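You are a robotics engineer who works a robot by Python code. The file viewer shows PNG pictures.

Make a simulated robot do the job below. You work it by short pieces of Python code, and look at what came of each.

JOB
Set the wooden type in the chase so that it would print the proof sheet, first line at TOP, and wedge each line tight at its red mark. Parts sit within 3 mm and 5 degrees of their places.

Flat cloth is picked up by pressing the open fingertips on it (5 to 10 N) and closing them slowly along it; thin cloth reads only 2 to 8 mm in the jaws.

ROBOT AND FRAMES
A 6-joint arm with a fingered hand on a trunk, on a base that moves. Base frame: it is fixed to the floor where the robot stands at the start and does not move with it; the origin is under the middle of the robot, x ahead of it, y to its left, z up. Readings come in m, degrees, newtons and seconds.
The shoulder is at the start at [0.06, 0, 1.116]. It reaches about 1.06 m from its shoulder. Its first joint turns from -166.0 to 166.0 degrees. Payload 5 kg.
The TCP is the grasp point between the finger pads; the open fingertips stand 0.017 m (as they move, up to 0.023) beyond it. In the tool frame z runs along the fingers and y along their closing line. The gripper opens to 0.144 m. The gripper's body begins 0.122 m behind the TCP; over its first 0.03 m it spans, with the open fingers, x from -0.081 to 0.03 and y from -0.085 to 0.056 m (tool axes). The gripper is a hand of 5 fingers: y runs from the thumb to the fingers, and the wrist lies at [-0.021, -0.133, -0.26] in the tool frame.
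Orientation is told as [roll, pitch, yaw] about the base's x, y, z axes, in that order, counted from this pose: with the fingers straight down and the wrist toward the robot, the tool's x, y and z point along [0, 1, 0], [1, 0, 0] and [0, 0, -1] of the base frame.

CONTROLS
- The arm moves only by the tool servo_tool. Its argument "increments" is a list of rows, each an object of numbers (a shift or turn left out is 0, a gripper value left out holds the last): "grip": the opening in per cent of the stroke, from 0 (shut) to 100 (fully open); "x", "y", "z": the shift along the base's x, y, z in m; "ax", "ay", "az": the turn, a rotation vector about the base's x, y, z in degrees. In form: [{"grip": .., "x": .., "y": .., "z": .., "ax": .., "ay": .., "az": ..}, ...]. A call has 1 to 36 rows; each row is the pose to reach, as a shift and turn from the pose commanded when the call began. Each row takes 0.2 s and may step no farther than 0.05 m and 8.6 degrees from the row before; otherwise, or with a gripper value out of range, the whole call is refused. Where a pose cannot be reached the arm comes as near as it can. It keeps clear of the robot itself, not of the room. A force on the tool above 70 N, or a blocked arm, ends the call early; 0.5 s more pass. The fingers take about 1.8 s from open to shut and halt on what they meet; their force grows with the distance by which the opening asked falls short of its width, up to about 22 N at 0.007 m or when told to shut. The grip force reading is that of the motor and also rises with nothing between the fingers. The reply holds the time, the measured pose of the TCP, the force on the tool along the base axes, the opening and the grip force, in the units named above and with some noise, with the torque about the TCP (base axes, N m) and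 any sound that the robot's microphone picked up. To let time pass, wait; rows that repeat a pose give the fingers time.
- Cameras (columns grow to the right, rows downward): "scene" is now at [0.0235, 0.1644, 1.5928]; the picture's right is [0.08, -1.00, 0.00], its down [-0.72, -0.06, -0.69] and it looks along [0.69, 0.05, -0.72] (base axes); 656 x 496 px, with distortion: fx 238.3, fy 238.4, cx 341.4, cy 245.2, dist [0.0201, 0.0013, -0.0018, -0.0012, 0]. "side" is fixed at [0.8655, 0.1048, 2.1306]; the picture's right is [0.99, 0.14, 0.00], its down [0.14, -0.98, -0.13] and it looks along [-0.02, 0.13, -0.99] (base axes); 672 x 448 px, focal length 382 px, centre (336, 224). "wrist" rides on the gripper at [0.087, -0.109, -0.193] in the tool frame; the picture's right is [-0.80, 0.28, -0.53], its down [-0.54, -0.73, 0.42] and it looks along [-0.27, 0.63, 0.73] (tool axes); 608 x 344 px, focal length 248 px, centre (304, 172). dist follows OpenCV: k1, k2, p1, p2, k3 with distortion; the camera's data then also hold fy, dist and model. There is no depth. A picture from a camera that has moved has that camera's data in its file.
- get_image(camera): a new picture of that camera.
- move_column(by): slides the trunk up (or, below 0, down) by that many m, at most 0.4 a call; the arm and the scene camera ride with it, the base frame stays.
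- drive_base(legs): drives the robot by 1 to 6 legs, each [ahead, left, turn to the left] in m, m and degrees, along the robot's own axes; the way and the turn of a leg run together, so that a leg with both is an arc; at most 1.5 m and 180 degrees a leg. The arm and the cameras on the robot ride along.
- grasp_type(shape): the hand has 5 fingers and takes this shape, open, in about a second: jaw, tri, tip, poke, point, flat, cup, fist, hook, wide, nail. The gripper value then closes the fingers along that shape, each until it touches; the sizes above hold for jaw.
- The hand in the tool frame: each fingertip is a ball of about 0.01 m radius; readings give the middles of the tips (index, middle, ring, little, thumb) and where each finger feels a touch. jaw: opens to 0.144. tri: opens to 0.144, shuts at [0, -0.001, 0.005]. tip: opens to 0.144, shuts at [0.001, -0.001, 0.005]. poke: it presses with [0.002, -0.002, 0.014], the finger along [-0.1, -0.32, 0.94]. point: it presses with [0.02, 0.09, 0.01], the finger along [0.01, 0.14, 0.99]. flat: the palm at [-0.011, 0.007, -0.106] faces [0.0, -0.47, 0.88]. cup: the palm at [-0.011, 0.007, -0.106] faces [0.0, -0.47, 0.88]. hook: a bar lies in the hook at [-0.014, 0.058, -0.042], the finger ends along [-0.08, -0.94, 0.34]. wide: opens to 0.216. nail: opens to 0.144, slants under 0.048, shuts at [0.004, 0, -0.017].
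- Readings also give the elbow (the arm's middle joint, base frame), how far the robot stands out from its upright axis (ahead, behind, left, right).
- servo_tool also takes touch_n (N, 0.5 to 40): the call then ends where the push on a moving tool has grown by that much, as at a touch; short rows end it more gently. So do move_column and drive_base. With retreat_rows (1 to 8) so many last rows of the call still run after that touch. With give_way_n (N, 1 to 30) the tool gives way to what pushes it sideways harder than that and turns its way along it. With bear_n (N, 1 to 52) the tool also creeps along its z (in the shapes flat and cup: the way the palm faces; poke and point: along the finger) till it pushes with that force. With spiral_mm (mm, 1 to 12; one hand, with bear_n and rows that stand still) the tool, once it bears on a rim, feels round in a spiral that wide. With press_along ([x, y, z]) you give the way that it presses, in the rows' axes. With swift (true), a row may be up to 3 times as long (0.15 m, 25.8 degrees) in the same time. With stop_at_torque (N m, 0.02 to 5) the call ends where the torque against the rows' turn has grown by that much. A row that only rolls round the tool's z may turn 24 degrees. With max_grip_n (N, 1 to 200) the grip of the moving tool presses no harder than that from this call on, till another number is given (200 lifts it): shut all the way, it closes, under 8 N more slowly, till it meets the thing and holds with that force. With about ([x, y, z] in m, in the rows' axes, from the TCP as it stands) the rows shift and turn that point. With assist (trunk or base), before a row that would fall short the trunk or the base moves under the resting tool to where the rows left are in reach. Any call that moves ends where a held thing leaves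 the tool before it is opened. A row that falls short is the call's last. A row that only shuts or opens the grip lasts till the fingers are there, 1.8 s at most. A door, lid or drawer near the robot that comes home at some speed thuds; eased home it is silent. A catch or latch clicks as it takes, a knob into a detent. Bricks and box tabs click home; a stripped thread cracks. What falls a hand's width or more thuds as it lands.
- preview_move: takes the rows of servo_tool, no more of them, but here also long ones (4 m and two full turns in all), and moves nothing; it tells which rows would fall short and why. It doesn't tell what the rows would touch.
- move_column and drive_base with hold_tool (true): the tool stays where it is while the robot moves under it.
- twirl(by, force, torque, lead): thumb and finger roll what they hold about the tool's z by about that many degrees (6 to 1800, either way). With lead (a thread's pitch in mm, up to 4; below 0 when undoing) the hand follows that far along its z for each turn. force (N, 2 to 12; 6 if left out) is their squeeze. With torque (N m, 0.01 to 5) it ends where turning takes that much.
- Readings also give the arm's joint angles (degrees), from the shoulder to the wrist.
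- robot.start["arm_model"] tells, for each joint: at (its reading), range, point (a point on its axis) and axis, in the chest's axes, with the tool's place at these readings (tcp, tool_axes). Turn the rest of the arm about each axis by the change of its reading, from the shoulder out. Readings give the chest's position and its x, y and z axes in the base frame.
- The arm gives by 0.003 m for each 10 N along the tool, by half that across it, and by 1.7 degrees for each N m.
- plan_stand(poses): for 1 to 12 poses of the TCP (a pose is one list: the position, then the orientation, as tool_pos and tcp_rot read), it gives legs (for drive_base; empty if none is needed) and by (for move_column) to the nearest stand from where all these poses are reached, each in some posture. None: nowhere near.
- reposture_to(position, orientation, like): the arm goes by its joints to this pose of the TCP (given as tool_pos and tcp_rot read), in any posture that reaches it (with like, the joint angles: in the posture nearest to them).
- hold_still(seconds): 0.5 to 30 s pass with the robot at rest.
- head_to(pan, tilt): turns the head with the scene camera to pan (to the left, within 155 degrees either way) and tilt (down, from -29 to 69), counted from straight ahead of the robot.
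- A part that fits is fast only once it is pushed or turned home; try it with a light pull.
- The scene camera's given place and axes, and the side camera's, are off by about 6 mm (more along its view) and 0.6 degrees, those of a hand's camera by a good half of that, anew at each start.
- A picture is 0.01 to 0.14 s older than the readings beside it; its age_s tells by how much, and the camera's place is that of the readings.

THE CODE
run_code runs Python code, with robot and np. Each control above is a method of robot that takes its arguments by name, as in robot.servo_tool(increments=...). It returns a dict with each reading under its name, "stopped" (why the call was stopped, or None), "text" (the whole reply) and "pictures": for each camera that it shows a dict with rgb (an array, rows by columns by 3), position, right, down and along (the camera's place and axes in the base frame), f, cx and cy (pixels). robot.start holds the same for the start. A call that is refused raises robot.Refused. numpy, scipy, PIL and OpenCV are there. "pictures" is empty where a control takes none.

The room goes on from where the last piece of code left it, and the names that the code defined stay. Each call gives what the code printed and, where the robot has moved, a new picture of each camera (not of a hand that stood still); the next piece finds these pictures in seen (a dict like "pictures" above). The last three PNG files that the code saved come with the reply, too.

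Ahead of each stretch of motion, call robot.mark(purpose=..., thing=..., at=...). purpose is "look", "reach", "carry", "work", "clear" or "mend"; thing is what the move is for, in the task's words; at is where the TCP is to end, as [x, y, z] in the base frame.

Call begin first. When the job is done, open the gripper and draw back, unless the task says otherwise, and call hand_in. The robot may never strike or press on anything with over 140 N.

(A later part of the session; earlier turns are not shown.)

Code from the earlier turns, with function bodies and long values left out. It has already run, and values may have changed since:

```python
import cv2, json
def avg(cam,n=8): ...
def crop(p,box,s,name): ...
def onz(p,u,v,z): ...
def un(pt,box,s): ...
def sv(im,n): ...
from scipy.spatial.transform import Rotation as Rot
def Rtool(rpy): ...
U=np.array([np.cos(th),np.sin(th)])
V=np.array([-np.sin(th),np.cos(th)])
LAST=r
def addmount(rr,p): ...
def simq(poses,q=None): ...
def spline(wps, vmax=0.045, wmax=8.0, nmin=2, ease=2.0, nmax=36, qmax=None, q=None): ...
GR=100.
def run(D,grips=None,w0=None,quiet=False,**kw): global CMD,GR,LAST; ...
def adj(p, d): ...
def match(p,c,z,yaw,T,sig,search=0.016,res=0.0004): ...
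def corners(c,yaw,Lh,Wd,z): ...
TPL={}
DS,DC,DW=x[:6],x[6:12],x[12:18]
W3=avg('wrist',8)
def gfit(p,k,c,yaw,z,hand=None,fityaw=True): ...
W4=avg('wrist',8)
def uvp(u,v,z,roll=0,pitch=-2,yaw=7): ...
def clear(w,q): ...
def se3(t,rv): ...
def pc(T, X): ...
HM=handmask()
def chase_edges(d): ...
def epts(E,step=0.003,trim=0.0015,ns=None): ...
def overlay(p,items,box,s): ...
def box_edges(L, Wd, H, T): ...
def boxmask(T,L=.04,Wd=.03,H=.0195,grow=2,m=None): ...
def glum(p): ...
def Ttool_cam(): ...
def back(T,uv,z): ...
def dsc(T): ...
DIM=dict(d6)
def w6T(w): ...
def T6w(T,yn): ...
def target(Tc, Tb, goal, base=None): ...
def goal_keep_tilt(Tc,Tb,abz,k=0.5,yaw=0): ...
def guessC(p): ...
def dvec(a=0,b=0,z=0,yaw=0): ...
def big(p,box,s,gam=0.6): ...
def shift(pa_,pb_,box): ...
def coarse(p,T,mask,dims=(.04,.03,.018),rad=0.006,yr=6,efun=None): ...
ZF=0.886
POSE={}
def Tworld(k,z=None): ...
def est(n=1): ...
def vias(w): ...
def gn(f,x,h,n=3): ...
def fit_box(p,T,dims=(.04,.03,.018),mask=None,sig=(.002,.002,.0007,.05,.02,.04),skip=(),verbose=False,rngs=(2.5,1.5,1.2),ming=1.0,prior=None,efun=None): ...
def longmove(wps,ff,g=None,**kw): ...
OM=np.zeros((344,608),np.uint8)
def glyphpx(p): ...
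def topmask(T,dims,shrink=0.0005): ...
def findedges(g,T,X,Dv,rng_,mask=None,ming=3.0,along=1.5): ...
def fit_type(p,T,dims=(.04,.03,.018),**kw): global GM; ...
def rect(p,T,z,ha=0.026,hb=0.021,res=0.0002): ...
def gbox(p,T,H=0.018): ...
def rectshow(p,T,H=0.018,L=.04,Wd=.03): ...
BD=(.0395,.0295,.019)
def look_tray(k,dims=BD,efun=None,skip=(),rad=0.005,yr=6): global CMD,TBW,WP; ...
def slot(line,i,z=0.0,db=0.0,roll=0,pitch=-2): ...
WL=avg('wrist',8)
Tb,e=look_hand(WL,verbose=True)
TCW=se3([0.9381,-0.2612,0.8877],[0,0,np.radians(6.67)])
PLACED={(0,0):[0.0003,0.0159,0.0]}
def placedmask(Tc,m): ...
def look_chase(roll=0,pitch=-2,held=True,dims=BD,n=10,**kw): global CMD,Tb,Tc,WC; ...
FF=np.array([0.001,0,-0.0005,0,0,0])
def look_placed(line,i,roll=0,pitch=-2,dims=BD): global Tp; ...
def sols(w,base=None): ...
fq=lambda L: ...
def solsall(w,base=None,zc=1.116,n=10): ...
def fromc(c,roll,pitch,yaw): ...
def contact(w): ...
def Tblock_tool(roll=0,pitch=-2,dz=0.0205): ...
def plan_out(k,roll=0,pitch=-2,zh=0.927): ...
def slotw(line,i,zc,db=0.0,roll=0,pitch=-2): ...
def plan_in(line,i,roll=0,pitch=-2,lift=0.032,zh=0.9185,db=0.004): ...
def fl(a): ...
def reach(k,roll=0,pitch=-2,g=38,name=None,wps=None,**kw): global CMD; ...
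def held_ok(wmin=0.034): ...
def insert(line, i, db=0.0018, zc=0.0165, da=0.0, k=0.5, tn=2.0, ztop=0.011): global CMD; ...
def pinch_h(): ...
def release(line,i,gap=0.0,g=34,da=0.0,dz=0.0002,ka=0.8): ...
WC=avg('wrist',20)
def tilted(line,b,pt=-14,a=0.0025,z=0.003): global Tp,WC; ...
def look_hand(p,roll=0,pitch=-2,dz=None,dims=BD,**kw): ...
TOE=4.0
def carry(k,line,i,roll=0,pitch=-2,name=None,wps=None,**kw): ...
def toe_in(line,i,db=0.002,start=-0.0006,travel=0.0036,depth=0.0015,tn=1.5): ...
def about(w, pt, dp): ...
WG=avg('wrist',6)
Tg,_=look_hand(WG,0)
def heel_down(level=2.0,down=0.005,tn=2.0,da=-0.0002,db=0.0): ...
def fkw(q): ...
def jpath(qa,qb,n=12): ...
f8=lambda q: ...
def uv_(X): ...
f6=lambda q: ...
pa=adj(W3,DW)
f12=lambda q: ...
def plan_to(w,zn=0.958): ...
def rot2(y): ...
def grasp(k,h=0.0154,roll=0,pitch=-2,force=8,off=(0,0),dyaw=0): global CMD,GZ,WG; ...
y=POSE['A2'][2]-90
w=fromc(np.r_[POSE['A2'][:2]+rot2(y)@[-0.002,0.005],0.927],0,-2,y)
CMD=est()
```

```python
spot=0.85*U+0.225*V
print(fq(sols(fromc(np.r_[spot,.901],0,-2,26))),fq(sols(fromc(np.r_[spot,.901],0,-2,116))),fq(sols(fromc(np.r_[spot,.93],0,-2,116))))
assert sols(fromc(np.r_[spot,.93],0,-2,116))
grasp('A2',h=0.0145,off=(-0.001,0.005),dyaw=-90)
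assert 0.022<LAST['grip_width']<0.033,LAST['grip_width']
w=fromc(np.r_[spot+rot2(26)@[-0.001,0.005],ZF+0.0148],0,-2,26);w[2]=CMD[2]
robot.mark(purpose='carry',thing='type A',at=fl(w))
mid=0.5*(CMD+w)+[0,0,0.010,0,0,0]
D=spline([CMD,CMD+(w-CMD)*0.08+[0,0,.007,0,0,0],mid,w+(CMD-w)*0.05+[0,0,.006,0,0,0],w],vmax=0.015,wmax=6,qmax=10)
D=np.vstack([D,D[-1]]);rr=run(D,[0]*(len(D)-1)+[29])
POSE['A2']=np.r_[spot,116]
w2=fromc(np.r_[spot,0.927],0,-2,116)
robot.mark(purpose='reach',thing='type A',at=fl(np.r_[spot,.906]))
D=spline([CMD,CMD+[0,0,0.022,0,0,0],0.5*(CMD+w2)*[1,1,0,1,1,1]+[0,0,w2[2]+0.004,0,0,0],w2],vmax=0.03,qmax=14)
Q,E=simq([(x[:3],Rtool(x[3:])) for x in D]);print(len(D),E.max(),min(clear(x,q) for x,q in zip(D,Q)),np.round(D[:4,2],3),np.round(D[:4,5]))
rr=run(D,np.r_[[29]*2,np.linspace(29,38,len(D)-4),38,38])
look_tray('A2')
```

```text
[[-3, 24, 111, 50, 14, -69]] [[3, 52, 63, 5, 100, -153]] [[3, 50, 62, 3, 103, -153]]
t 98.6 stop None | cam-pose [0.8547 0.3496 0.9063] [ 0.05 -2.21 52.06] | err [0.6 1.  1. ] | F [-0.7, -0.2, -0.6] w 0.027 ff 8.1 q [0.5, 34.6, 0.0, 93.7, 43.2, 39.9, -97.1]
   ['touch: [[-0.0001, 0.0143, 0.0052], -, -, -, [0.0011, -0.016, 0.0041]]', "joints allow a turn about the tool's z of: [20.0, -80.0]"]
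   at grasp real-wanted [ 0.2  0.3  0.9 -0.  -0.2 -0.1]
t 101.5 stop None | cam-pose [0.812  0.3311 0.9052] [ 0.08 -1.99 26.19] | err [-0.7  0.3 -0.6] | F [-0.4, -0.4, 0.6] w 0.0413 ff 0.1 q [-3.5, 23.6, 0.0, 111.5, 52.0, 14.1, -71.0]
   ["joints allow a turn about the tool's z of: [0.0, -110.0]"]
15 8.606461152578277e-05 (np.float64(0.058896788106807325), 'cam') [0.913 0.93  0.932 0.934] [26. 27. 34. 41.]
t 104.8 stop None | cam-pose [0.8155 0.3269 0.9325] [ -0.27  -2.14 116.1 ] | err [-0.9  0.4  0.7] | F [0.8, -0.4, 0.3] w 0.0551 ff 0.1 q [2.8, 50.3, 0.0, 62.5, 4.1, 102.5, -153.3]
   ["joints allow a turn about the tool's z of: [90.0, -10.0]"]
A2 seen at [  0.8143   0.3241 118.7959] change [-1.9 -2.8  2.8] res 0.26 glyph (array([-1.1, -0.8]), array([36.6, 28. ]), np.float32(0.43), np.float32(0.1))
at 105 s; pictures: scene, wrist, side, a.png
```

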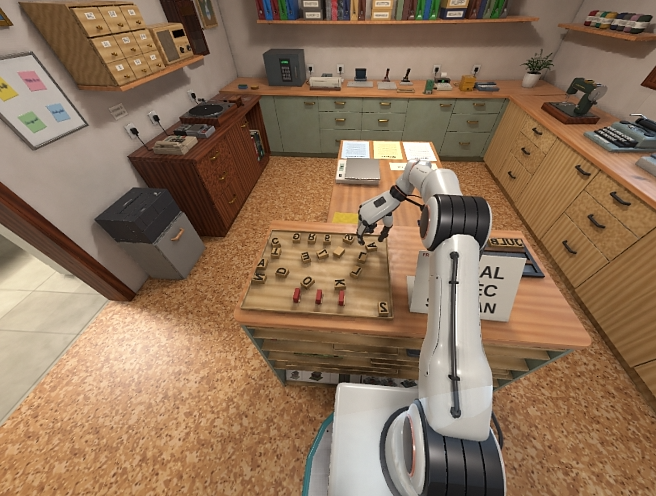

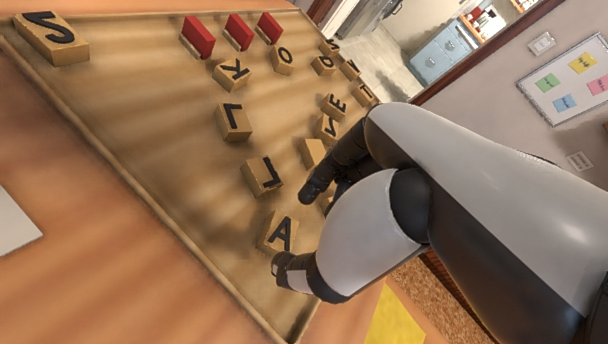

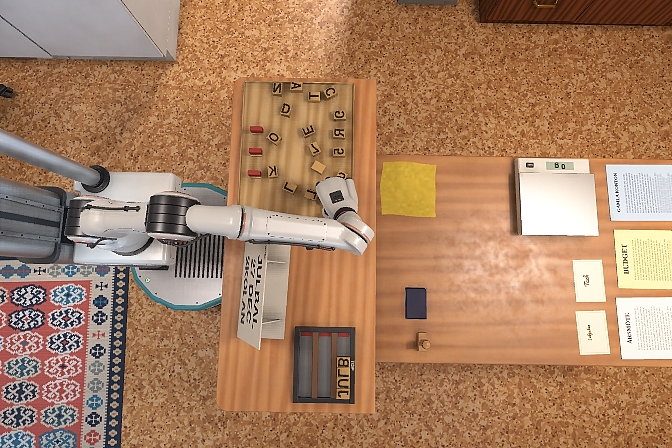

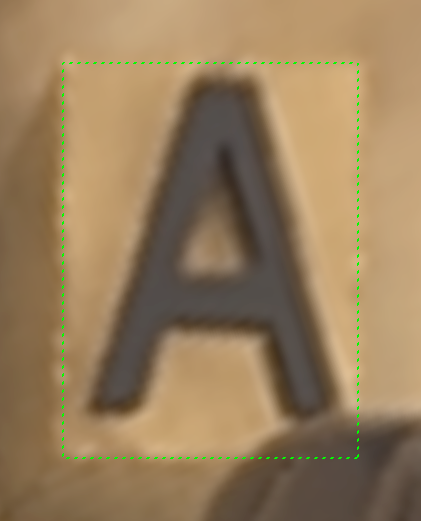

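```python
def carry(k,line,i,roll=0,pitch=-2,name=None,wps=None,toe=TOE,**kw):
    robot.mark(purpose='carry',thing=name or 'type '+k[0],at=fl(slotw(line,i,.907,0,roll,pitch)))
    if wps is None:
        a=(np.linalg.inv(Ttool_cam()@Tblock_tool(roll,pitch,GZ-ZF-0.001))@Tg)[:2,3]
        wps=plan_in(line,i,roll,pitch+toe,zh=0.9195);sh=dvec(0.0008-a[0],-a[1]);wps[-1]=wps[-1]+sh;wps[-2]=wps[-2]+sh
    longmove(wps,FF,**kw)
grasp('A2');held_ok(0.032)
WG=avg('wrist',6);Tg,_=look_hand(WG,0)
carry('A2',0,4,0)
look_chase(0,verbose=True)
```

```text
t 107.6 stop None | cam-pose [0.8148 0.3215 0.9067] [  0.54  -1.79 118.88] | err [-0.5 -0.8  0.5] | F [-0.7, -0.3, -0.1] w 0.0349 ff 8.3 q [2.7, 53.3, 0.0, 60.9, 2.2, 103.4, -156.0]
   ['touch: [[0.0011, 0.0201, 0.0055], -, -, -, [0.0, -0.0197, 0.0042]]', "joints allow a turn about the tool's z of: [90.0, -10.0]"]
   at grasp real-wanted [-0.4 -0.4 -0.1  0.5  0.2  0.1]
   tips [0.0004, 0.0271, 0.0056] [-0.0003, -0.0285, 0.0033]
in hand vs nominal [-1.29 -0.9  -0.45] [-0.25 -0.04 -0.1 ] res 0.23 tips -0.9
rows 20 ikerr 0.0000 clear 0.073 cam qend [ 35.  47.  68.  19.  46. -66.] min|q6| 43.0
t 112.6 stop None | cam-pose [ 0.9219 -0.1227  0.9239] [0.1  2.03 6.67] | err [-0.8 -1.3 -0.9] | F [0.2, -0.2, 0.1] w 0.0345 ff 7.4 q [34.8, 47.1, 0.0, 67.9, 19.3, 45.7, -66.6]
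   ['touch: [[0.0004, 0.0197, 0.0063], -, -, -, [0.0006, -0.0208, 0.0046]]', "joints allow a turn about the tool's z of: [20.0, -40.0]"]
   real-wanted [-1.6 -1.3 -0.2  0.1  0.1  0. ]
chase res 0.12 vs known [-0.94  0.87  0.43] [0.04 1.32 0.1 ]
{'tx1': (4, 0.04), 'ty1': (26, 0.23), 'by1': (24, -0.11), 'v11': (12, 0.2), 'tx-1': (2, -0.19), 'ty-1': (4, -0.35), 'bx-1': (3, 0.26), 'v-11': (12, -0.03)}
in hand vs nominal [-1.73 -0.92  0.07] [-0.31  0.02  0.6 ] res 0.19 tips -0.9
held in chase [ -1.51 137.74  16.98] [-0.22  2.76  0.52]
at 113 s; pictures: scene, wrist, side, a.png
```

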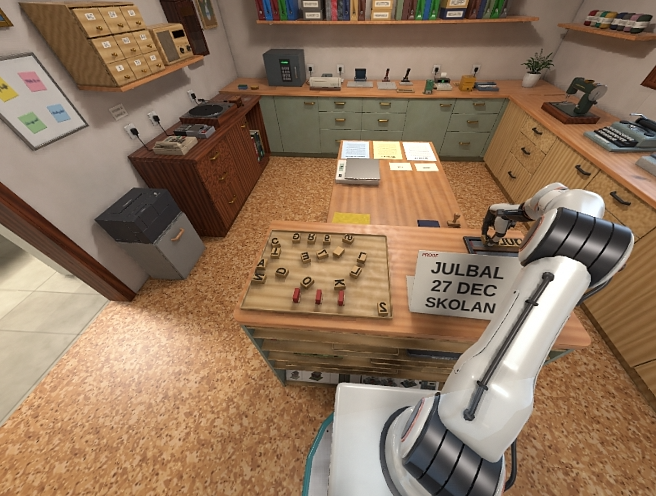

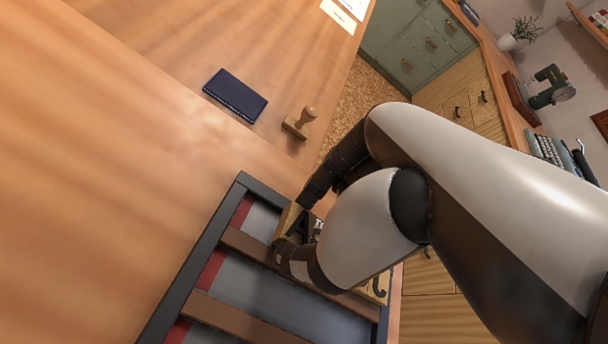

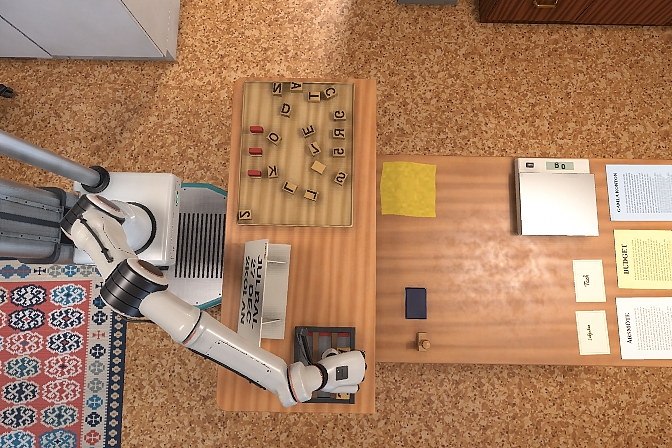

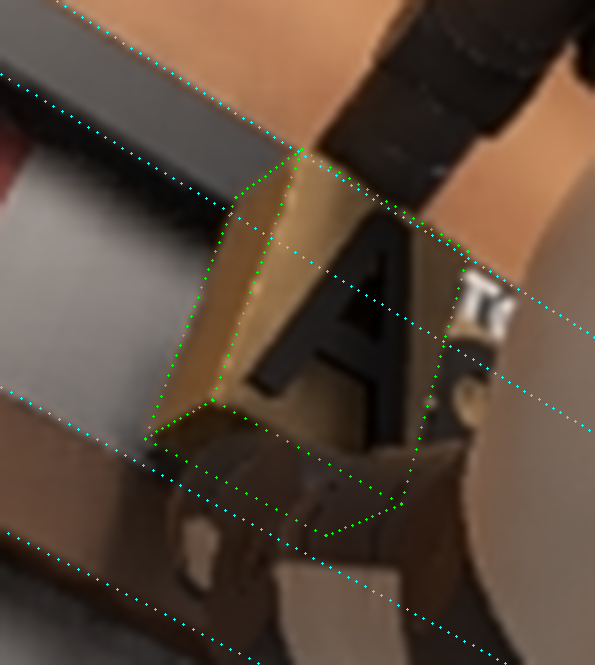

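```python
def fit_chase2(p,T0,mask,skip=('ir1','sn0'),verbose=False):
    g=glum(p);E=chase_edges(DIM);X,Dv,I=epts(E);x=np.zeros(6)
    c=(np.linalg.inv(T0)@Ttool_cam())[:3,3];C=se3([c[0],c[1],0.008],[0,0,0]);Ci=np.linalg.inv(C)
    mk=lambda x:T0@C@se3(x[:3],x[3:])@Ci;x0=np.r_[0,0,-0.0002,np.radians([-.2,.2,.05])];x=x0.copy()
    for rng_ in(3,2,1.5,1.2):
        q,n,ok,gr=findedges(g,mk(x),X,Dv,rng_,mask,ming=1.5)
        for i,e in enumerate(E):
            if e[2] in skip: ok&=I!=i
        cnt=np.bincount(I[ok],minlength=len(E));w=1/np.sqrt(np.maximum(cnt[I],5)/5.);wr=np.ones(len(I))
        for it in range(4):
            f=lambda x:np.r_[(((pc(mk(x),X)-q)*n).sum(1)*w*wr)[ok]/0.25,(x-x0)/np.r_[.0012,.0012,.0006,.002,.002,.003]]
            x=gn(f,x,[1e-6]*3+[1e-5]*3,1);r_=((pc(mk(x),X)-q)*n).sum(1);wr=1/np.sqrt(1+(r_/0.4)**2)
    if verbose: print({E[i][2]:(int((I[ok]==i).sum()),round(float(np.median(r_[ok&(I==i)])),2)) for i in sorted(set(I[ok]))})
    return mk(x),np.median(np.abs(r_[ok])),x
def look_chase(roll=0,pitch=-2,held=True,dims=BD,n=10,vc=False,**kw):
    global WC,Tc,Tb,CMD
    WC=avg('wrist',n);addmount(LAST,WC);CMD=est()
    T0=np.linalg.inv(w6T(CMD)@np.linalg.inv(Ttool_cam()))@TCW
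    m=placedmask(T0,boxmask(Ttool_cam()@Tblock_tool(roll,pitch,.02),H=.022,m=HM if held else HM|OM))
    Tc,e,x=fit_chase2(WC,T0,m,verbose=vc)
    print('chase res %.2f'%e,'vs known',np.round(x[:3]*1e3,2),np.round(np.degrees(x[3:]),2))
    if held:
        Tb,e2=look_hand(WC,roll,pitch,dims=dims,**kw);print('held in chase',*dsc(np.linalg.inv(Tc)@Tb))
        sv(overlay(WC,[(Tb,box_edges(*dims,Tb),(0,255,0)),(Tc,chase_edges(DIM),(0,255,255))],(250,180,335,275),7),'a.png')
look_chase(0,vc=True)
sv(overlay(WC,[(Tc,chase_edges(DIM),(0,255,255))],(120,160,410,344),4),'b.png')
```

```text
{'of': (20, 0.1), 'ol': (52, -0.64), 'or': (2, 0.02), 'if': (13, -0.21), 'sf0': (16, 0.02), 'sl0': (5, 0.11), 'sf1': (25, -0.18), 'sn1': (19, 0.09), 'sl1': (5, -0.06), 'il0': (12, 0.25), 'il1': (12, -0.03), 'il2': (6, 0.02)}
chase res 0.23 vs known [-0.86  0.26  0.03] [-0.22  0.25  0.1 ]
in hand vs nominal [-1.74 -0.93  0.08] [-0.32  0.02  0.59] res 0.2 tips -0.9
held in chase [ -1.48 138.3   17.5 ] [0.04 3.82 0.52]
at 113 s; pictures: a.png, b.png
```

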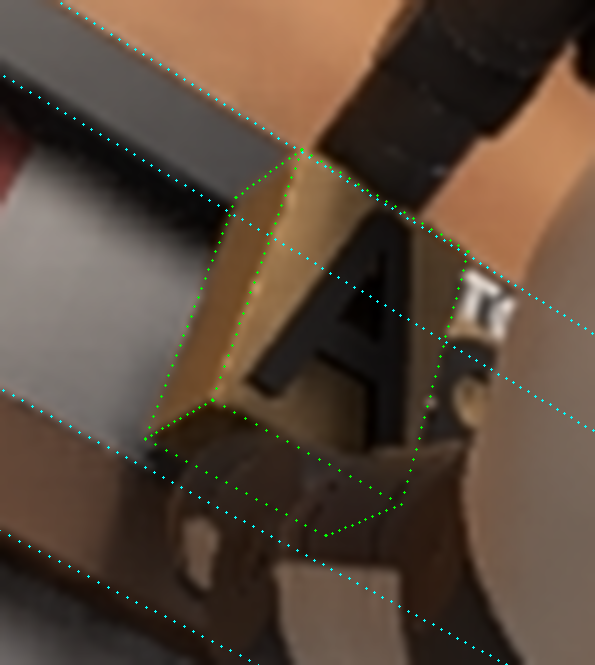

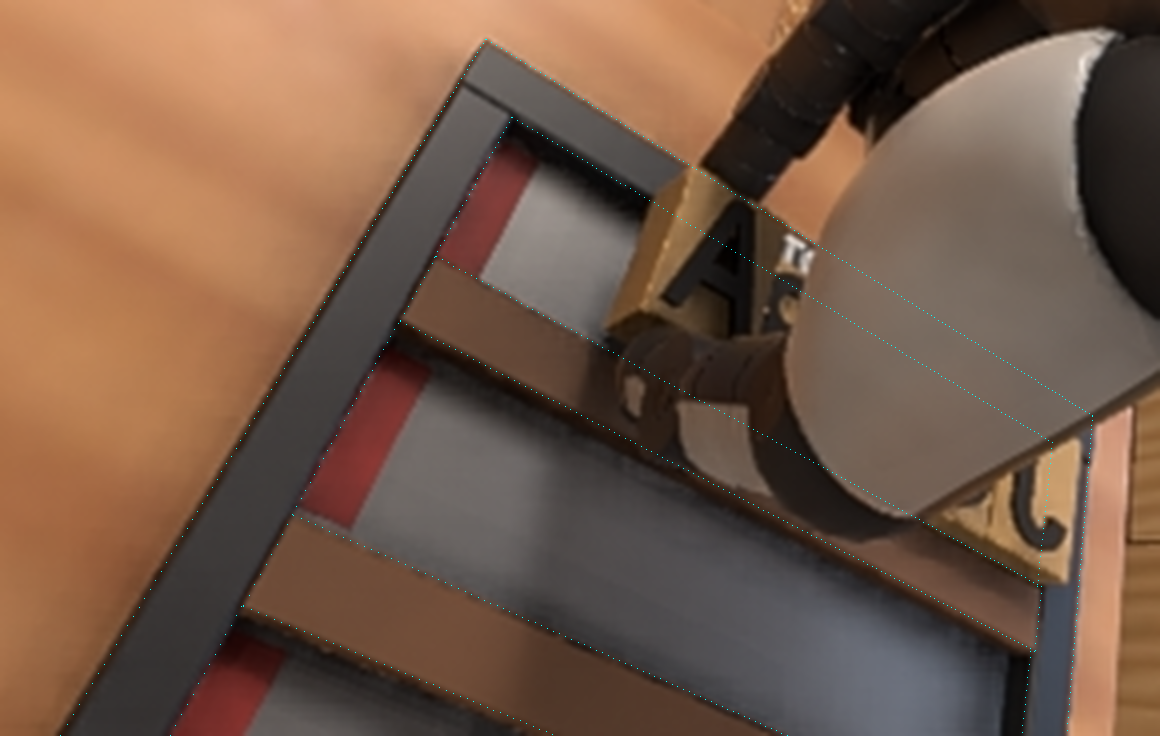

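```python
def setmasks():
    global HM,OM
    tail=[(335,138),(362,112),(380,98),(608,98),(608,344),(505,344),(428,258),(350,299),(325,303)]
    HM=np.zeros((344,608),np.uint8);cv2.fillPoly(HM,[np.array([(292,200),(312,168)]+tail+[(305,285),(276,279),(271,250),(282,238),(312,241),(316,215),(308,211)])],1)
    OM=np.zeros((344,608),np.uint8);cv2.fillPoly(OM,[np.array([(295,194),(312,165)]+tail+[(305,296),(274,288),(269,256),(278,248),(290,248),(300,250),(317,248),(320,215),(311,207),(298,207)])],1)
setmasks()
def lower(line,i,db=0.0022,ac=-0.0005,tn=2.0,zc=0.017):
    Q=np.linalg.inv(Tc)@Tb;e=Rot.from_matrix(Q[:3,:3]).as_euler('xyz');b0=(PLACED[line,i-1][1]+0.03 if i else 0.015)+db
    G=np.eye(4);G[:3,:3]=Rot.from_euler('xyz',[e[0],e[1],0]).as_matrix();G[:3,3]=[-0.058*line+ac,b0,Q[2,3]]
    d=target(Tc,Tb,G)-CMD;print('   shift',np.round(d*[1e3,1e3,1e3,1,1,1],1))
    h=pinch_h()[2]/1e3;h1=min(0.0245,h-0.003)
    hs_=[h-(h-h1)*f for f in(.2,.6,1)]+list(np.arange(h1-0.0013,zc,-0.0013))
    D=[CMD+d*(0.75 if j==0 else 1)+[0,0,z-h,0,0,0] for j,z in enumerate(hs_)]
    return run(np.array(D),touch_n=tn)
def settle(line,i,gap=-0.0003,ac=0.0009,level=1.0,g=34,da=0.0,dz=0.0003):
    cur=(np.linalg.inv(Tc)@Tb)[:3,3];b0=(PLACED[line,i-1][1]+0.03 if i else 0.015)+gap
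    s_=min(0,b0-cur[1]);a=float(np.clip(ac-(cur[0]+0.058*line),-0.001,0.002));print('   slide %.1f, across %.1f'%(s_*1e3,a*1e3))
    Tw=w6T(CMD)@np.linalg.inv(Ttool_cam())@Tb;pt=(Tw@np.r_[.028,0,0,1])[:3]
    D=[about(CMD,pt,-level*l)+dvec(a*fa,s_*fb,dz) for l,fa,fb in((0,1,.5),(1,1,1))]
    D.append(D[-1]+dvec(da))
    return run(np.array(D),[0,0,g])
look_chase(0,vc=True)
rr=lower(0,4);Wprev=WC
look_chase(0);print('pinch',pinch_h(),shift(Wprev,WC,(286,212,308,240)))
```

```text
{'of': (20, 0.09), 'ol': (52, -0.64), 'or': (12, 0.14), 'if': (13, -0.19), 'sf0': (16, 0.02), 'sl0': (5, 0.11), 'sr0': (5, -0.2), 'sf1': (24, -0.17), 'sn1': (19, 0.11), 'sl1': (5, -0.06), 'il0': (12, 0.25), 'il1': (12, -0.02), 'il2': (6, 0.04)}
chase res 0.23 vs known [-0.85  0.26  0.  ] [-0.22  0.25  0.1 ]
in hand vs nominal [-1.73 -0.92  0.08] [-0.31  0.02  0.59] res 0.18 tips -0.9
held in chase [ -1.48 138.3   17.52] [0.05 3.83 0.52]
   shift [ 0.9  1.1 -0.  -0.  -0.  -0.5]
t 114.7 stop stopped in row 8: the force on the tool changed by as much as was asked; the commanded pose now lies on the row's line, as far along as the tool got | cam-pose [ 0.924  -0.1202  0.9134] [0.2  2.06 6.19] | err [1.  1.4 2.9] | F [0.7, -0.8, 1.1] w 0.0341 ff 7.9 q [34.5, 47.8, 0.0, 68.3, 20.0, 44.3, -66.1]
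   ['touch: [[0.0015, 0.021, 0.0067], -, -, -, [0.0003, -0.02, 0.0046]]', "joints allow a turn about the tool's z of: [20.0, -40.0]", "stopped in row 8: the force on the tool changed by as much as was asked; the commanded pose now lies on the row's line, as far along as the tool got"]
chase res 0.22 vs known [-0.4   0.56 -0.22] [-0.25  0.26  0.13]
in hand vs nominal [-1.68 -1.13 -0.09] [-0.38  0.01  0.26] res 0.16 tips -0.9
held in chase [  0.3  139.99   6.76] [ 0.02  3.83 -0.32]
pinch [  2.9501 140.9948  21.059 ] [0.1434 0.0433]
at 115 s; pictures: scene, wrist, side, a.png
```

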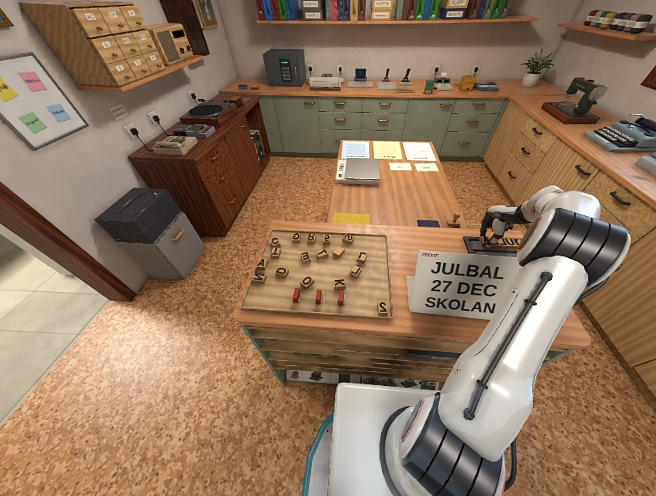

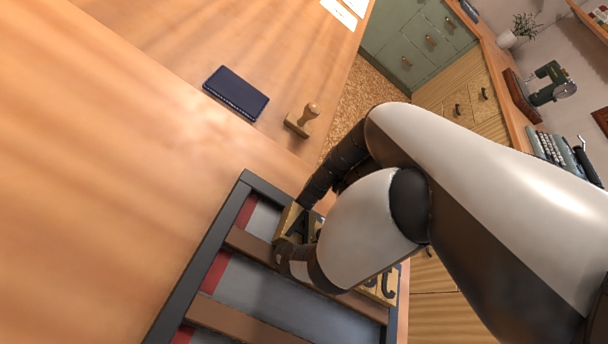

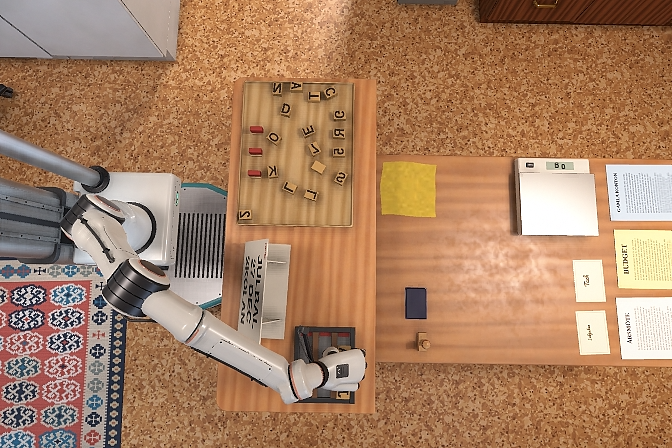

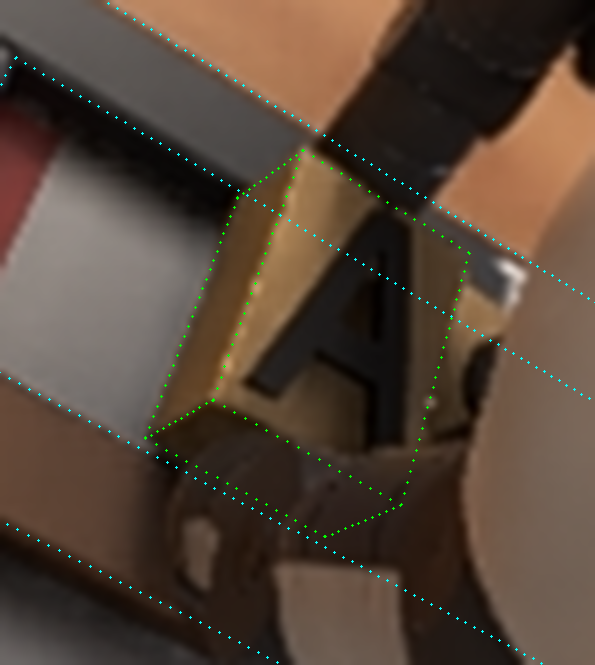

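```python
rr=settle(0,4,ac=0.0004,level=1.5)
look_placed(0,4,0)
```

```text
slide -3.2, across 0.1
t 116.5 stop None | cam-pose [ 0.9245 -0.1237  0.9122] [-0.12  0.55  6.27] | err [ 0.5 -0.3 -0.7] | F [-0.4, -0.8, -0.2] w 0.0479 ff 0.0 q [35.0, 47.1, 0.0, 70.0, 23.3, 42.3, -68.7]
   ["joints allow a turn about the tool's z of: [20.0, -40.0]"]
chase res 0.22 vs known [-0.29  0.46 -0.76] [-0.18  0.25  0.16]
{'tx1': (3, -0.22), 'ty1': (26, 0.13), 'by1': (26, -0.11), 'v11': (10, 0.07), 'tx-1': (2, 0.27), 'v-11': (10, -0.06)}
placed 0 4 [  0.33 138.73  -0.74] [-0.01 -0.07 -0.37] res 0.17
at 116 s; pictures: scene, wrist, side, a.png
```

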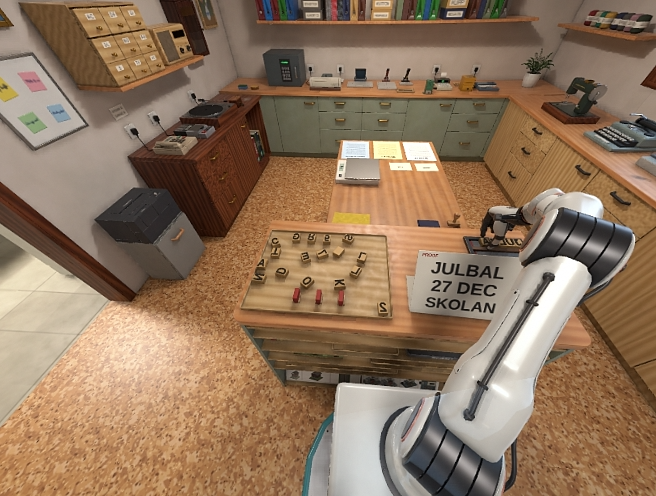

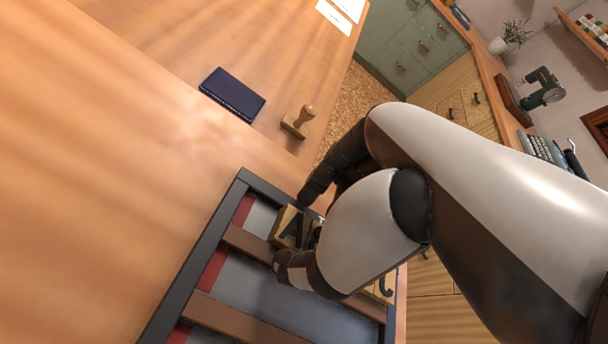

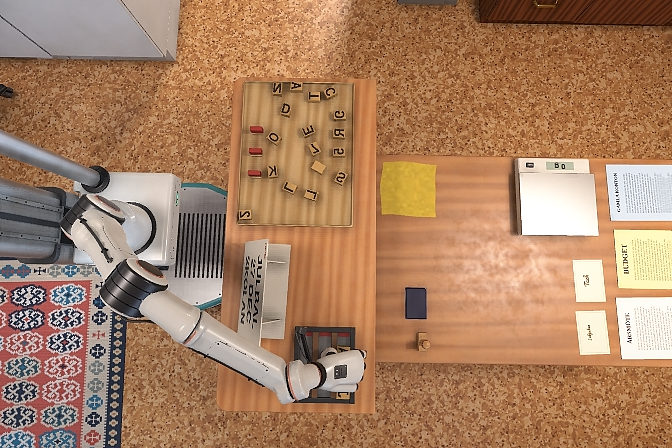

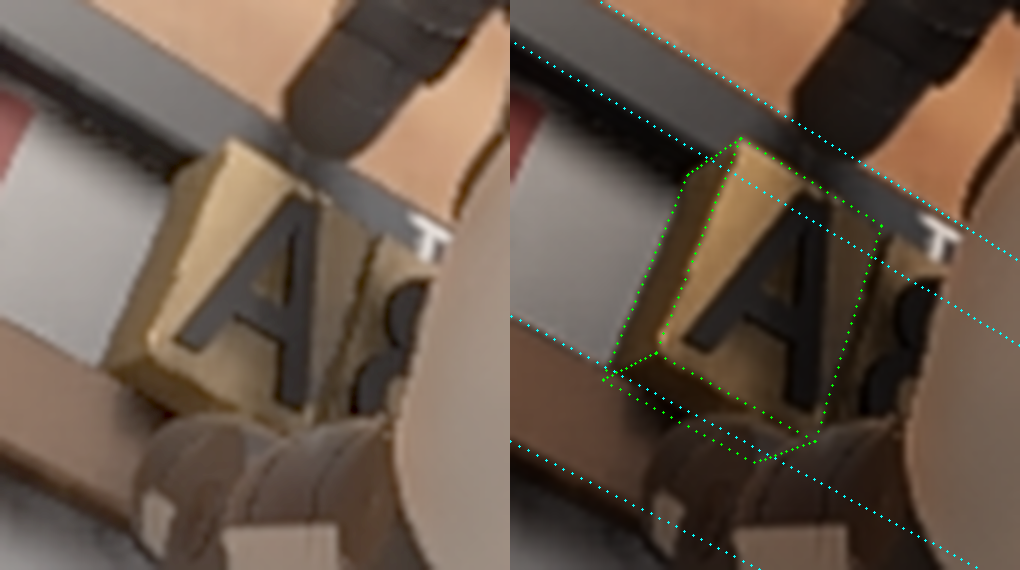

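```python
POSE['L3'][2]=-189.3
CMD=est()
w=fromc(np.r_[POSE['L3'][:2],0.927],0,-2,POSE['L3'][2])
wps=[CMD+[0,0,0.028,0,0,0],uvp(0.89,-0.08,0.962,yaw=-15),uvp(0.86,0.12,0.972,yaw=-75),uvp(0.81,0.23,0.962,yaw=-150),w]
reach('L3',wps=wps)
look_tray('L3')
```

```text
rows 32 ikerr 0.0001 clear 0.090 fing qend [ -9.  56.  53. -35. 136. 153.] min|q6| 20.0
Traceback (most recent call last):
  File "code76", line 6, in <module>
    reach('L3',wps=wps)
    ~~~~~^^^^^^^^^^^^^^
  File "code52", line 39, in reach
    longmove(wps or plan_out(k,roll,pitch),-FF,g=g,**kw)
    ~~~~~~~~^^^^^^^^^^^^^^^^^^^^^^^^^^^^^^^^^^^^^^^^^^^^
  File "code38", line 34, in longmove
    pv=robot.preview_move(increments=torows(D,CMD[:3],Rtool(CMD[3:])))['text'];assert pv.startswith('every row is in reach'),pv
                                                                                      ~~~~~~~~~~~~~^^^^^^^^^^^^^^^^^^^^^^^^^
AssertionError: would fall short: row 30, 31, 32 (row 30: joint 6 at its end (1 is at the shoulder); short by 0.001 m and 38.0 degrees; another posture of the arm reaches the last pose; with assist the robot looks for a place from which the rows are in reach)
fingertips at the last pose, as now bent (base frame): [[0.719, 0.358, 0.927], [0.763, 0.363, 1.001], [0.773, 0.385, 1.011], [0.776, 0.402, 1.02], [0.789, 0.347, 0.927]]
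at 116 s; pictures: scene, wrist, side
```

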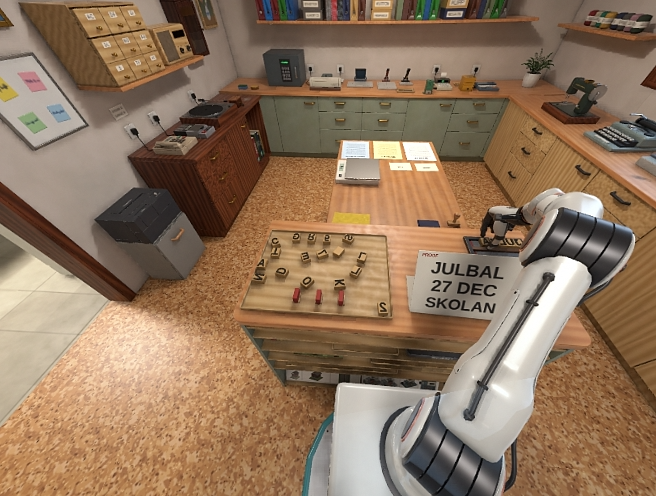

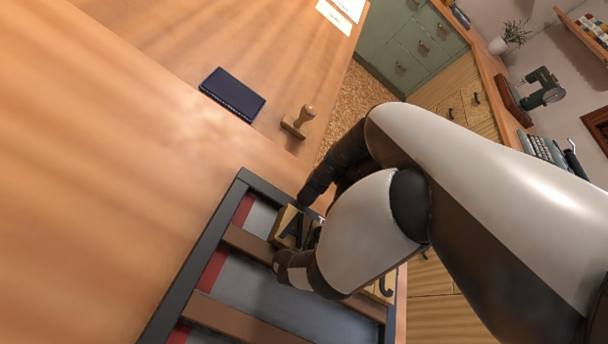

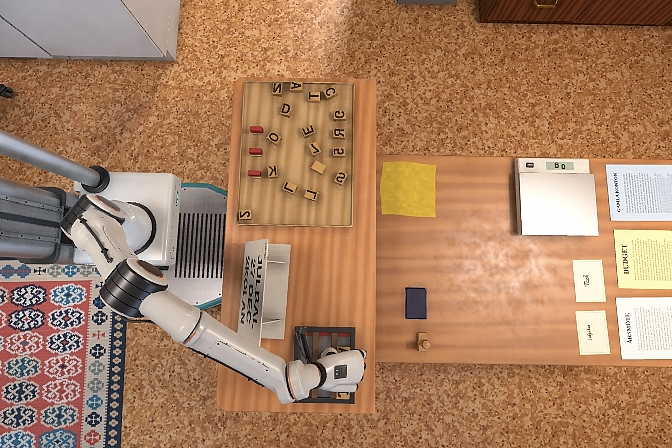

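```python
def torows(D,p0,Rs,grips=None):
    rows=[];prev=np.zeros(3)
    for i,w in enumerate(D):
        dp=w[:3]-p0;rv=Rot.from_matrix(Rtool(w[3:])@Rs.T).as_rotvec(degrees=True);n=np.linalg.norm(rv)
        if n>90:
            alt=rv/n*(n-360)
            if np.linalg.norm(alt-prev)<np.linalg.norm(rv-prev): rv=alt
        prev=rv
        row=dict(x=float(dp[0]),y=float(dp[1]),z=float(dp[2]),ax=float(rv[0]),ay=float(rv[1]),az=float(rv[2]))
        if grips is not None: row['grip']=float(grips[i])
        rows.append(row)
    return rows
reach('L3',wps=wps)
look_tray('L3')
```

```text
rows 32 ikerr 0.0001 clear 0.090 fing qend [ -9.  56.  53. -35. 136. 153.] min|q6| 20.0
t 124.0 stop None | cam-pose [0.752  0.3516 0.9313] [   0.17   -2.36 -189.6 ] | err [-1.8 -1.2  0. ] | F [-0.2, 0.6, 0.8] w 0.0513 ff 0.0 q [-8.6, 55.6, 0.0, 53.4, -35.0, 136.1, 153.5]
   ["joints allow a turn about the tool's z of: [10.0, -190.0]"]
   real-wanted [-0.8 -1.2 -0.3  0.2 -0.3 -0.3]
L3 seen at [   0.7534    0.3505 -194.8748] change [ 1.1 -2.4 -5.6] res 0.43 glyph (array([-0.8, -2.4]), array([37.2, 22.4]), np.float32(1.23), np.float32(0.33))
at 124 s; pictures: scene, wrist, side, a.png
```

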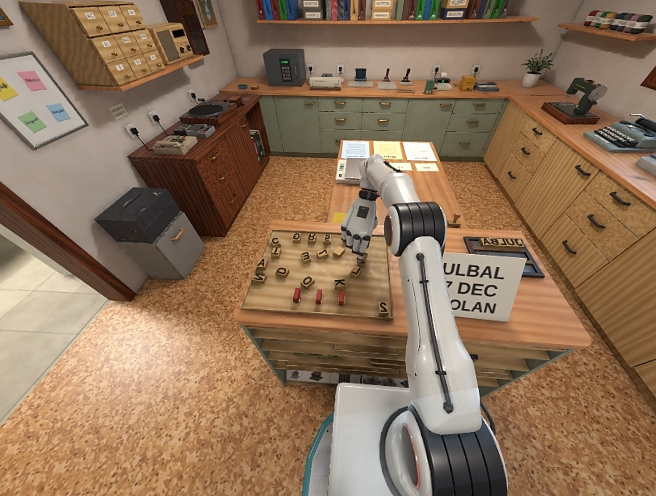

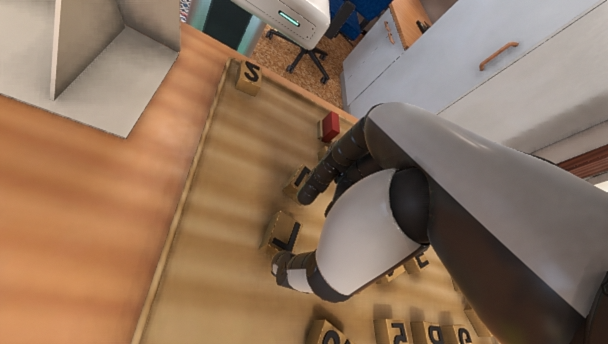

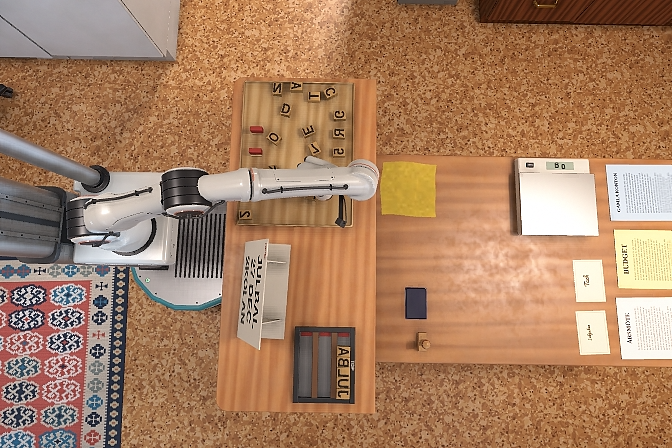

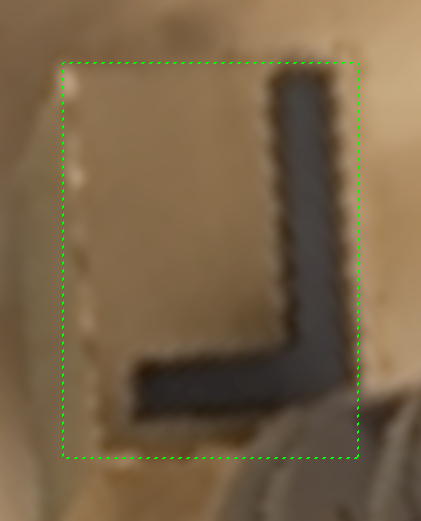

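```python
def look_tray(k,dims=BD,efun=None,skip=(),rad=0.003,yr=2,sy=0.02,tpl=None):
    global WP,TBW,CMD
    WP=avg('wrist',8);addmount(LAST,WP);e_=est();CMD=e_
    Tcam=w6T(e_)@np.linalg.inv(Ttool_cam());T0=np.linalg.inv(Tcam)@Tworld(k)
    tpl=tpl or (k if k in TPL else None);T=None
    if tpl:
        p=dict(WP,position=Tcam[:3,3],right=Tcam[:3,0],down=Tcam[:3,1],along=Tcam[:3,2])
        c,sc=match(p,POSE[k][:2],ZF+.0205,POSE[k][2],TPL[tpl],0.0006,search=0.006)
        o=gfit(p,tpl,c,POSE[k][2],ZF+.0205,hand=OM);print('   by glyph',o[0],round(o[1],2),round(float(sc),2))
        T=np.linalg.inv(Tcam)@se3(np.r_[o[0][:2],ZF],[0,0,np.radians(0.5*(o[0][2]+POSE[k][2]))])
        T,e=fit_type(WP,T,dims,mask=OM,sig=(.001,.001,1e-5,.002,.002,.012),rngs=(1.8,1.3),skip=skip)
    else:
        T=coarse(WP,T0,OM,dims,rad=rad,yr=yr,efun=efun)
        T,e=fit_type(WP,T,dims,mask=OM,sig=(.003,.003,1e-5,.002,.002,sy),efun=efun,skip=skip,prior=T0)
    Tw=Tcam@T;y=Rot.from_matrix(Tw[:3,:3]).as_euler('xyz',degrees=True)[2];y+=360*np.round((POSE[k][2]-y)/360)
    new=np.r_[Tw[:2,3],y];ch=(new-POSE[k])*[1e3,1e3,1];POSE[k]=new;TBW=T
    print(k,'seen at',new,'change',np.round(ch,1),'res',round(e,2))
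    sv(rectshow(WP,T,dims[2],dims[0],dims[1]),'a.png');return e,ch
POSE['L3']=np.array([0.7523,0.3528,-189.3])
look_tray('L3',tpl='L1')
```

```text
by glyph [   0.7522    0.3515 -191.6823] 0.18 0.7
L3 seen at [   0.7533    0.3518 -189.7519] change [ 1.  -1.  -0.5] res 0.24
at 124 s; pictures: a.png
```

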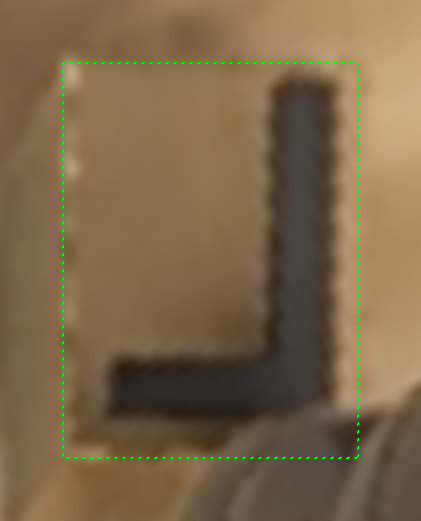

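```python
def hoverw(line,i,roll,pitch,toe,zh=0.9195):
    a=(np.linalg.inv(Ttool_cam()@Tblock_tool(roll,pitch,GZ-ZF-0.001))@Tg)[:2,3]
    db=(PLACED[line,i-1][1]+0.03 if i else 0.015)+0.0045-(0.0157+0.03*i)
    return slotw(line,i,zh,db,roll,pitch+toe)+dvec(0.0012-a[0],-a[1])
def carry(k,line,i,roll=0,pitch=-2,name=None,pre=None,toe=TOE,zh=0.9195,**kw):
    robot.mark(purpose='carry',thing=name or 'type '+k[0],at=fl(slotw(line,i,.907,0,roll,pitch)))
    w=hoverw(line,i,roll,pitch,toe,zh)
    if pre is None:
        v=vias(CMD)[::-1];v[1][3:5]=w[3:5];pre=[CMD+[0,0,0.032,0,0,0],v[0]]
        if (v[1][:2]-w[:2])@V>0.085: pre.append(v[1])
    longmove(pre+[w+dvec(0,0.035,0.022),w],FF,**kw)
grasp('L3');held_ok(0.032)
WG=avg('wrist',6);Tg,_=look_hand(WG,0)
carry('L3',0,5,pre=[CMD+[0,0,0.03,0,0,0],uvp(0.82,0.21,0.965,yaw=-140),uvp(0.865,0.09,0.972,yaw=-70),uvp(0.895,-0.07,0.96,pitch=1,yaw=-12)])
look_chase(0,verbose=True)
```

```text
t 126.6 stop None | cam-pose [0.7565 0.3535 0.9064] [   0.02   -1.95 -189.55] | err [1.2 2.  0.2] | F [0.7, 1.2, -0.4] w 0.0366 ff 8.3 q [-8.6, 57.6, 0.0, 53.1, -32.6, 132.3, 155.5]
   ['touch: [[0.0002, 0.0195, 0.0042], -, -, -, [-0.0001, -0.0215, 0.0033]]', "joints allow a turn about the tool's z of: [10.0, -190.0]"]
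   at grasp real-wanted [ 1.   1.5 -0.1  0.   0.1  0.2]
   tips [-0.0001, 0.0264, 0.0057] [-0.0001, -0.0299, 0.0044]
in hand vs nominal [-2.68  1.46 -0.35] [ 0.3   0.14 -0.06] res 0.37 tips -1.6
rows 32 ikerr 0.0001 clear 0.086 fing qend [ 32.  44.  73.  21.  42. -65.] min|q6| 25.0
t 134.2 stop None | cam-pose [ 0.9229 -0.0892  0.9252] [0.05 2.17 6.84] | err [2.  1.  0.4] | F [0.1, 0.6, 0.1] w 0.0364 ff 8.4 q [32.3, 44.6, 0.0, 72.0, 19.4, 43.0, -63.9]
   ['touch: [[0.0005, 0.0186, 0.0054], -, -, -, [0.0002, -0.0211, 0.0044]]', "joints allow a turn about the tool's z of: [20.0, -40.0]"]
   real-wanted [1.1 0.6 0.5 0.  0.3 0.2]
chase res 0.37 vs known [-0.16  0.92 -1.14] [-0.28  0.1  -0.11]
{'tx1': (6, 0.56), 'ty1': (26, 0.01), 'by1': (26, -0.02), 'v11': (11, 0.15), 'tx-1': (3, -0.29), 'ty-1': (2, -0.23), 'bx-1': (5, 0.25), 'v-11': (12, -0.05)}
in hand vs nominal [-3.14  1.93 -0.89] [ 0.21  0.22 -0.08] res 0.11 tips -1.6
held in chase [  1.   173.24  18.45] [0.51 4.39 0.21]
at 134 s; pictures: scene, wrist, side, a.png
```

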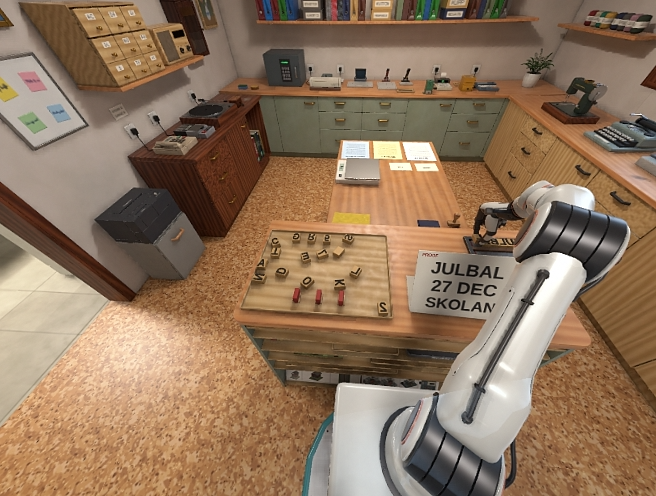

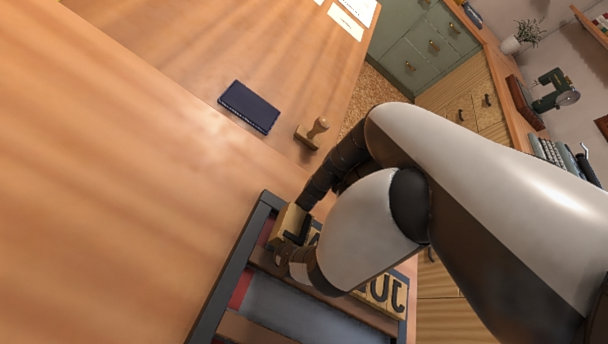

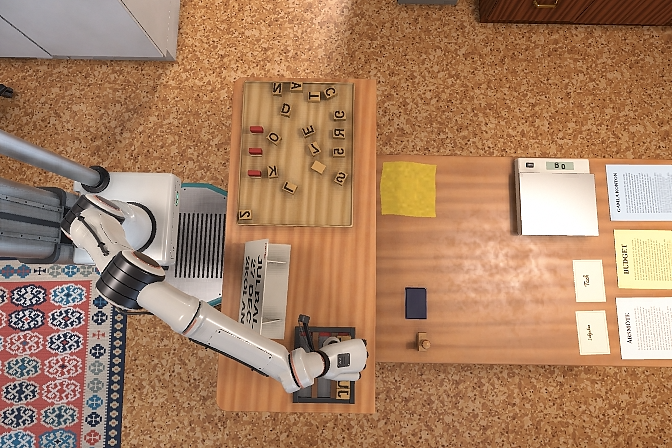

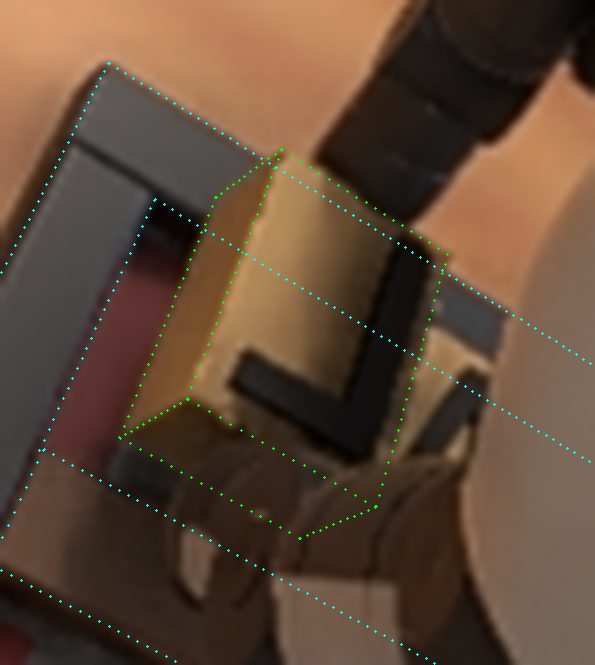

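```python
_fc2=fit_chase2
def fit_chase2(p,T0,mask,skip=('ir1','sn0'),verbose=False):
    cam=np.linalg.inv(T0)[:3,3]
    if cam[1]>0.2: skip=tuple(skip)+('ol',)
    return _fc2(p,T0,mask,skip,verbose)
look_chase(0,vc=True)
rr=lower(0,5,db=0.002,ac=-0.0003);Wprev=WC
look_chase(0,vc=True);print('pinch',pinch_h(),shift(Wprev,WC,(286,212,308,240)))
```

```text
{'of': (13, -0.09), 'or': (7, 0.22), 'if': (1, -1.06), 'sf0': (5, 0.4), 'sl0': (5, -0.03), 'sr0': (4, -0.26), 'sf1': (21, 0.86), 'sn1': (6, -0.44), 'sl1': (5, -0.06), 'il0': (13, 0.02), 'il1': (13, 0.09), 'il2': (2, 0.02)}
chase res 0.18 vs known [-0.2   1.01 -1.03] [-0.26  0.12 -0.09]
in hand vs nominal [-3.14  1.92 -0.9 ] [ 0.21  0.22 -0.08] res 0.11 tips -1.6
held in chase [  1.04 173.14  18.32] [0.5  4.37 0.18]
   shift [-1.1 -2.6  0.  -0.  -0.  -0.2]
t 136.3 stop stopped in row 8: the force on the tool changed by as much as was asked; the commanded pose now lies on the row's line, as far along as the tool got | cam-pose [ 0.9212 -0.0905  0.9137] [0.1  2.18 6.81] | err [-0.8  1.6  4.2] | F [0.4, -0.4, 0.9] w 0.0364 ff 7.9 q [32.5, 45.2, 0.0, 72.8, 20.9, 41.7, -65.0]
   ['touch: [[0.0012, 0.0201, 0.0064], -, -, -, [-0.0002, -0.0202, 0.0044]]', "joints allow a turn about the tool's z of: [20.0, -40.0]", "stopped in row 8: the force on the tool changed by as much as was asked; the commanded pose now lies on the row's line, as far along as the tool got"]
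{'of': (14, 0.01), 'or': (7, 0.19), 'sf0': (2, 0.76), 'sl0': (5, -0.01), 'sr0': (4, -0.27), 'sf1': (15, -0.3), 'sn1': (7, 0.08), 'sl1': (5, -0.08), 'il0': (13, 0.1), 'il1': (12, 0.1), 'il2': (2, -0.08)}
chase res 0.21 vs known [ 0.34  0.78 -0.26] [-0.24  0.2  -0.03]
in hand vs nominal [-2.86  1.63 -0.46] [-0.34 -0.26 -0.18] res 0.2 tips -1.6
held in chase [ -1.01 171.75   6.83] [-0.01  3.82  0.01]
pinch [  2.898  170.0505  21.4024] [0.1491 0.1942]
at 136 s; pictures: scene, wrist, side, a.png
```

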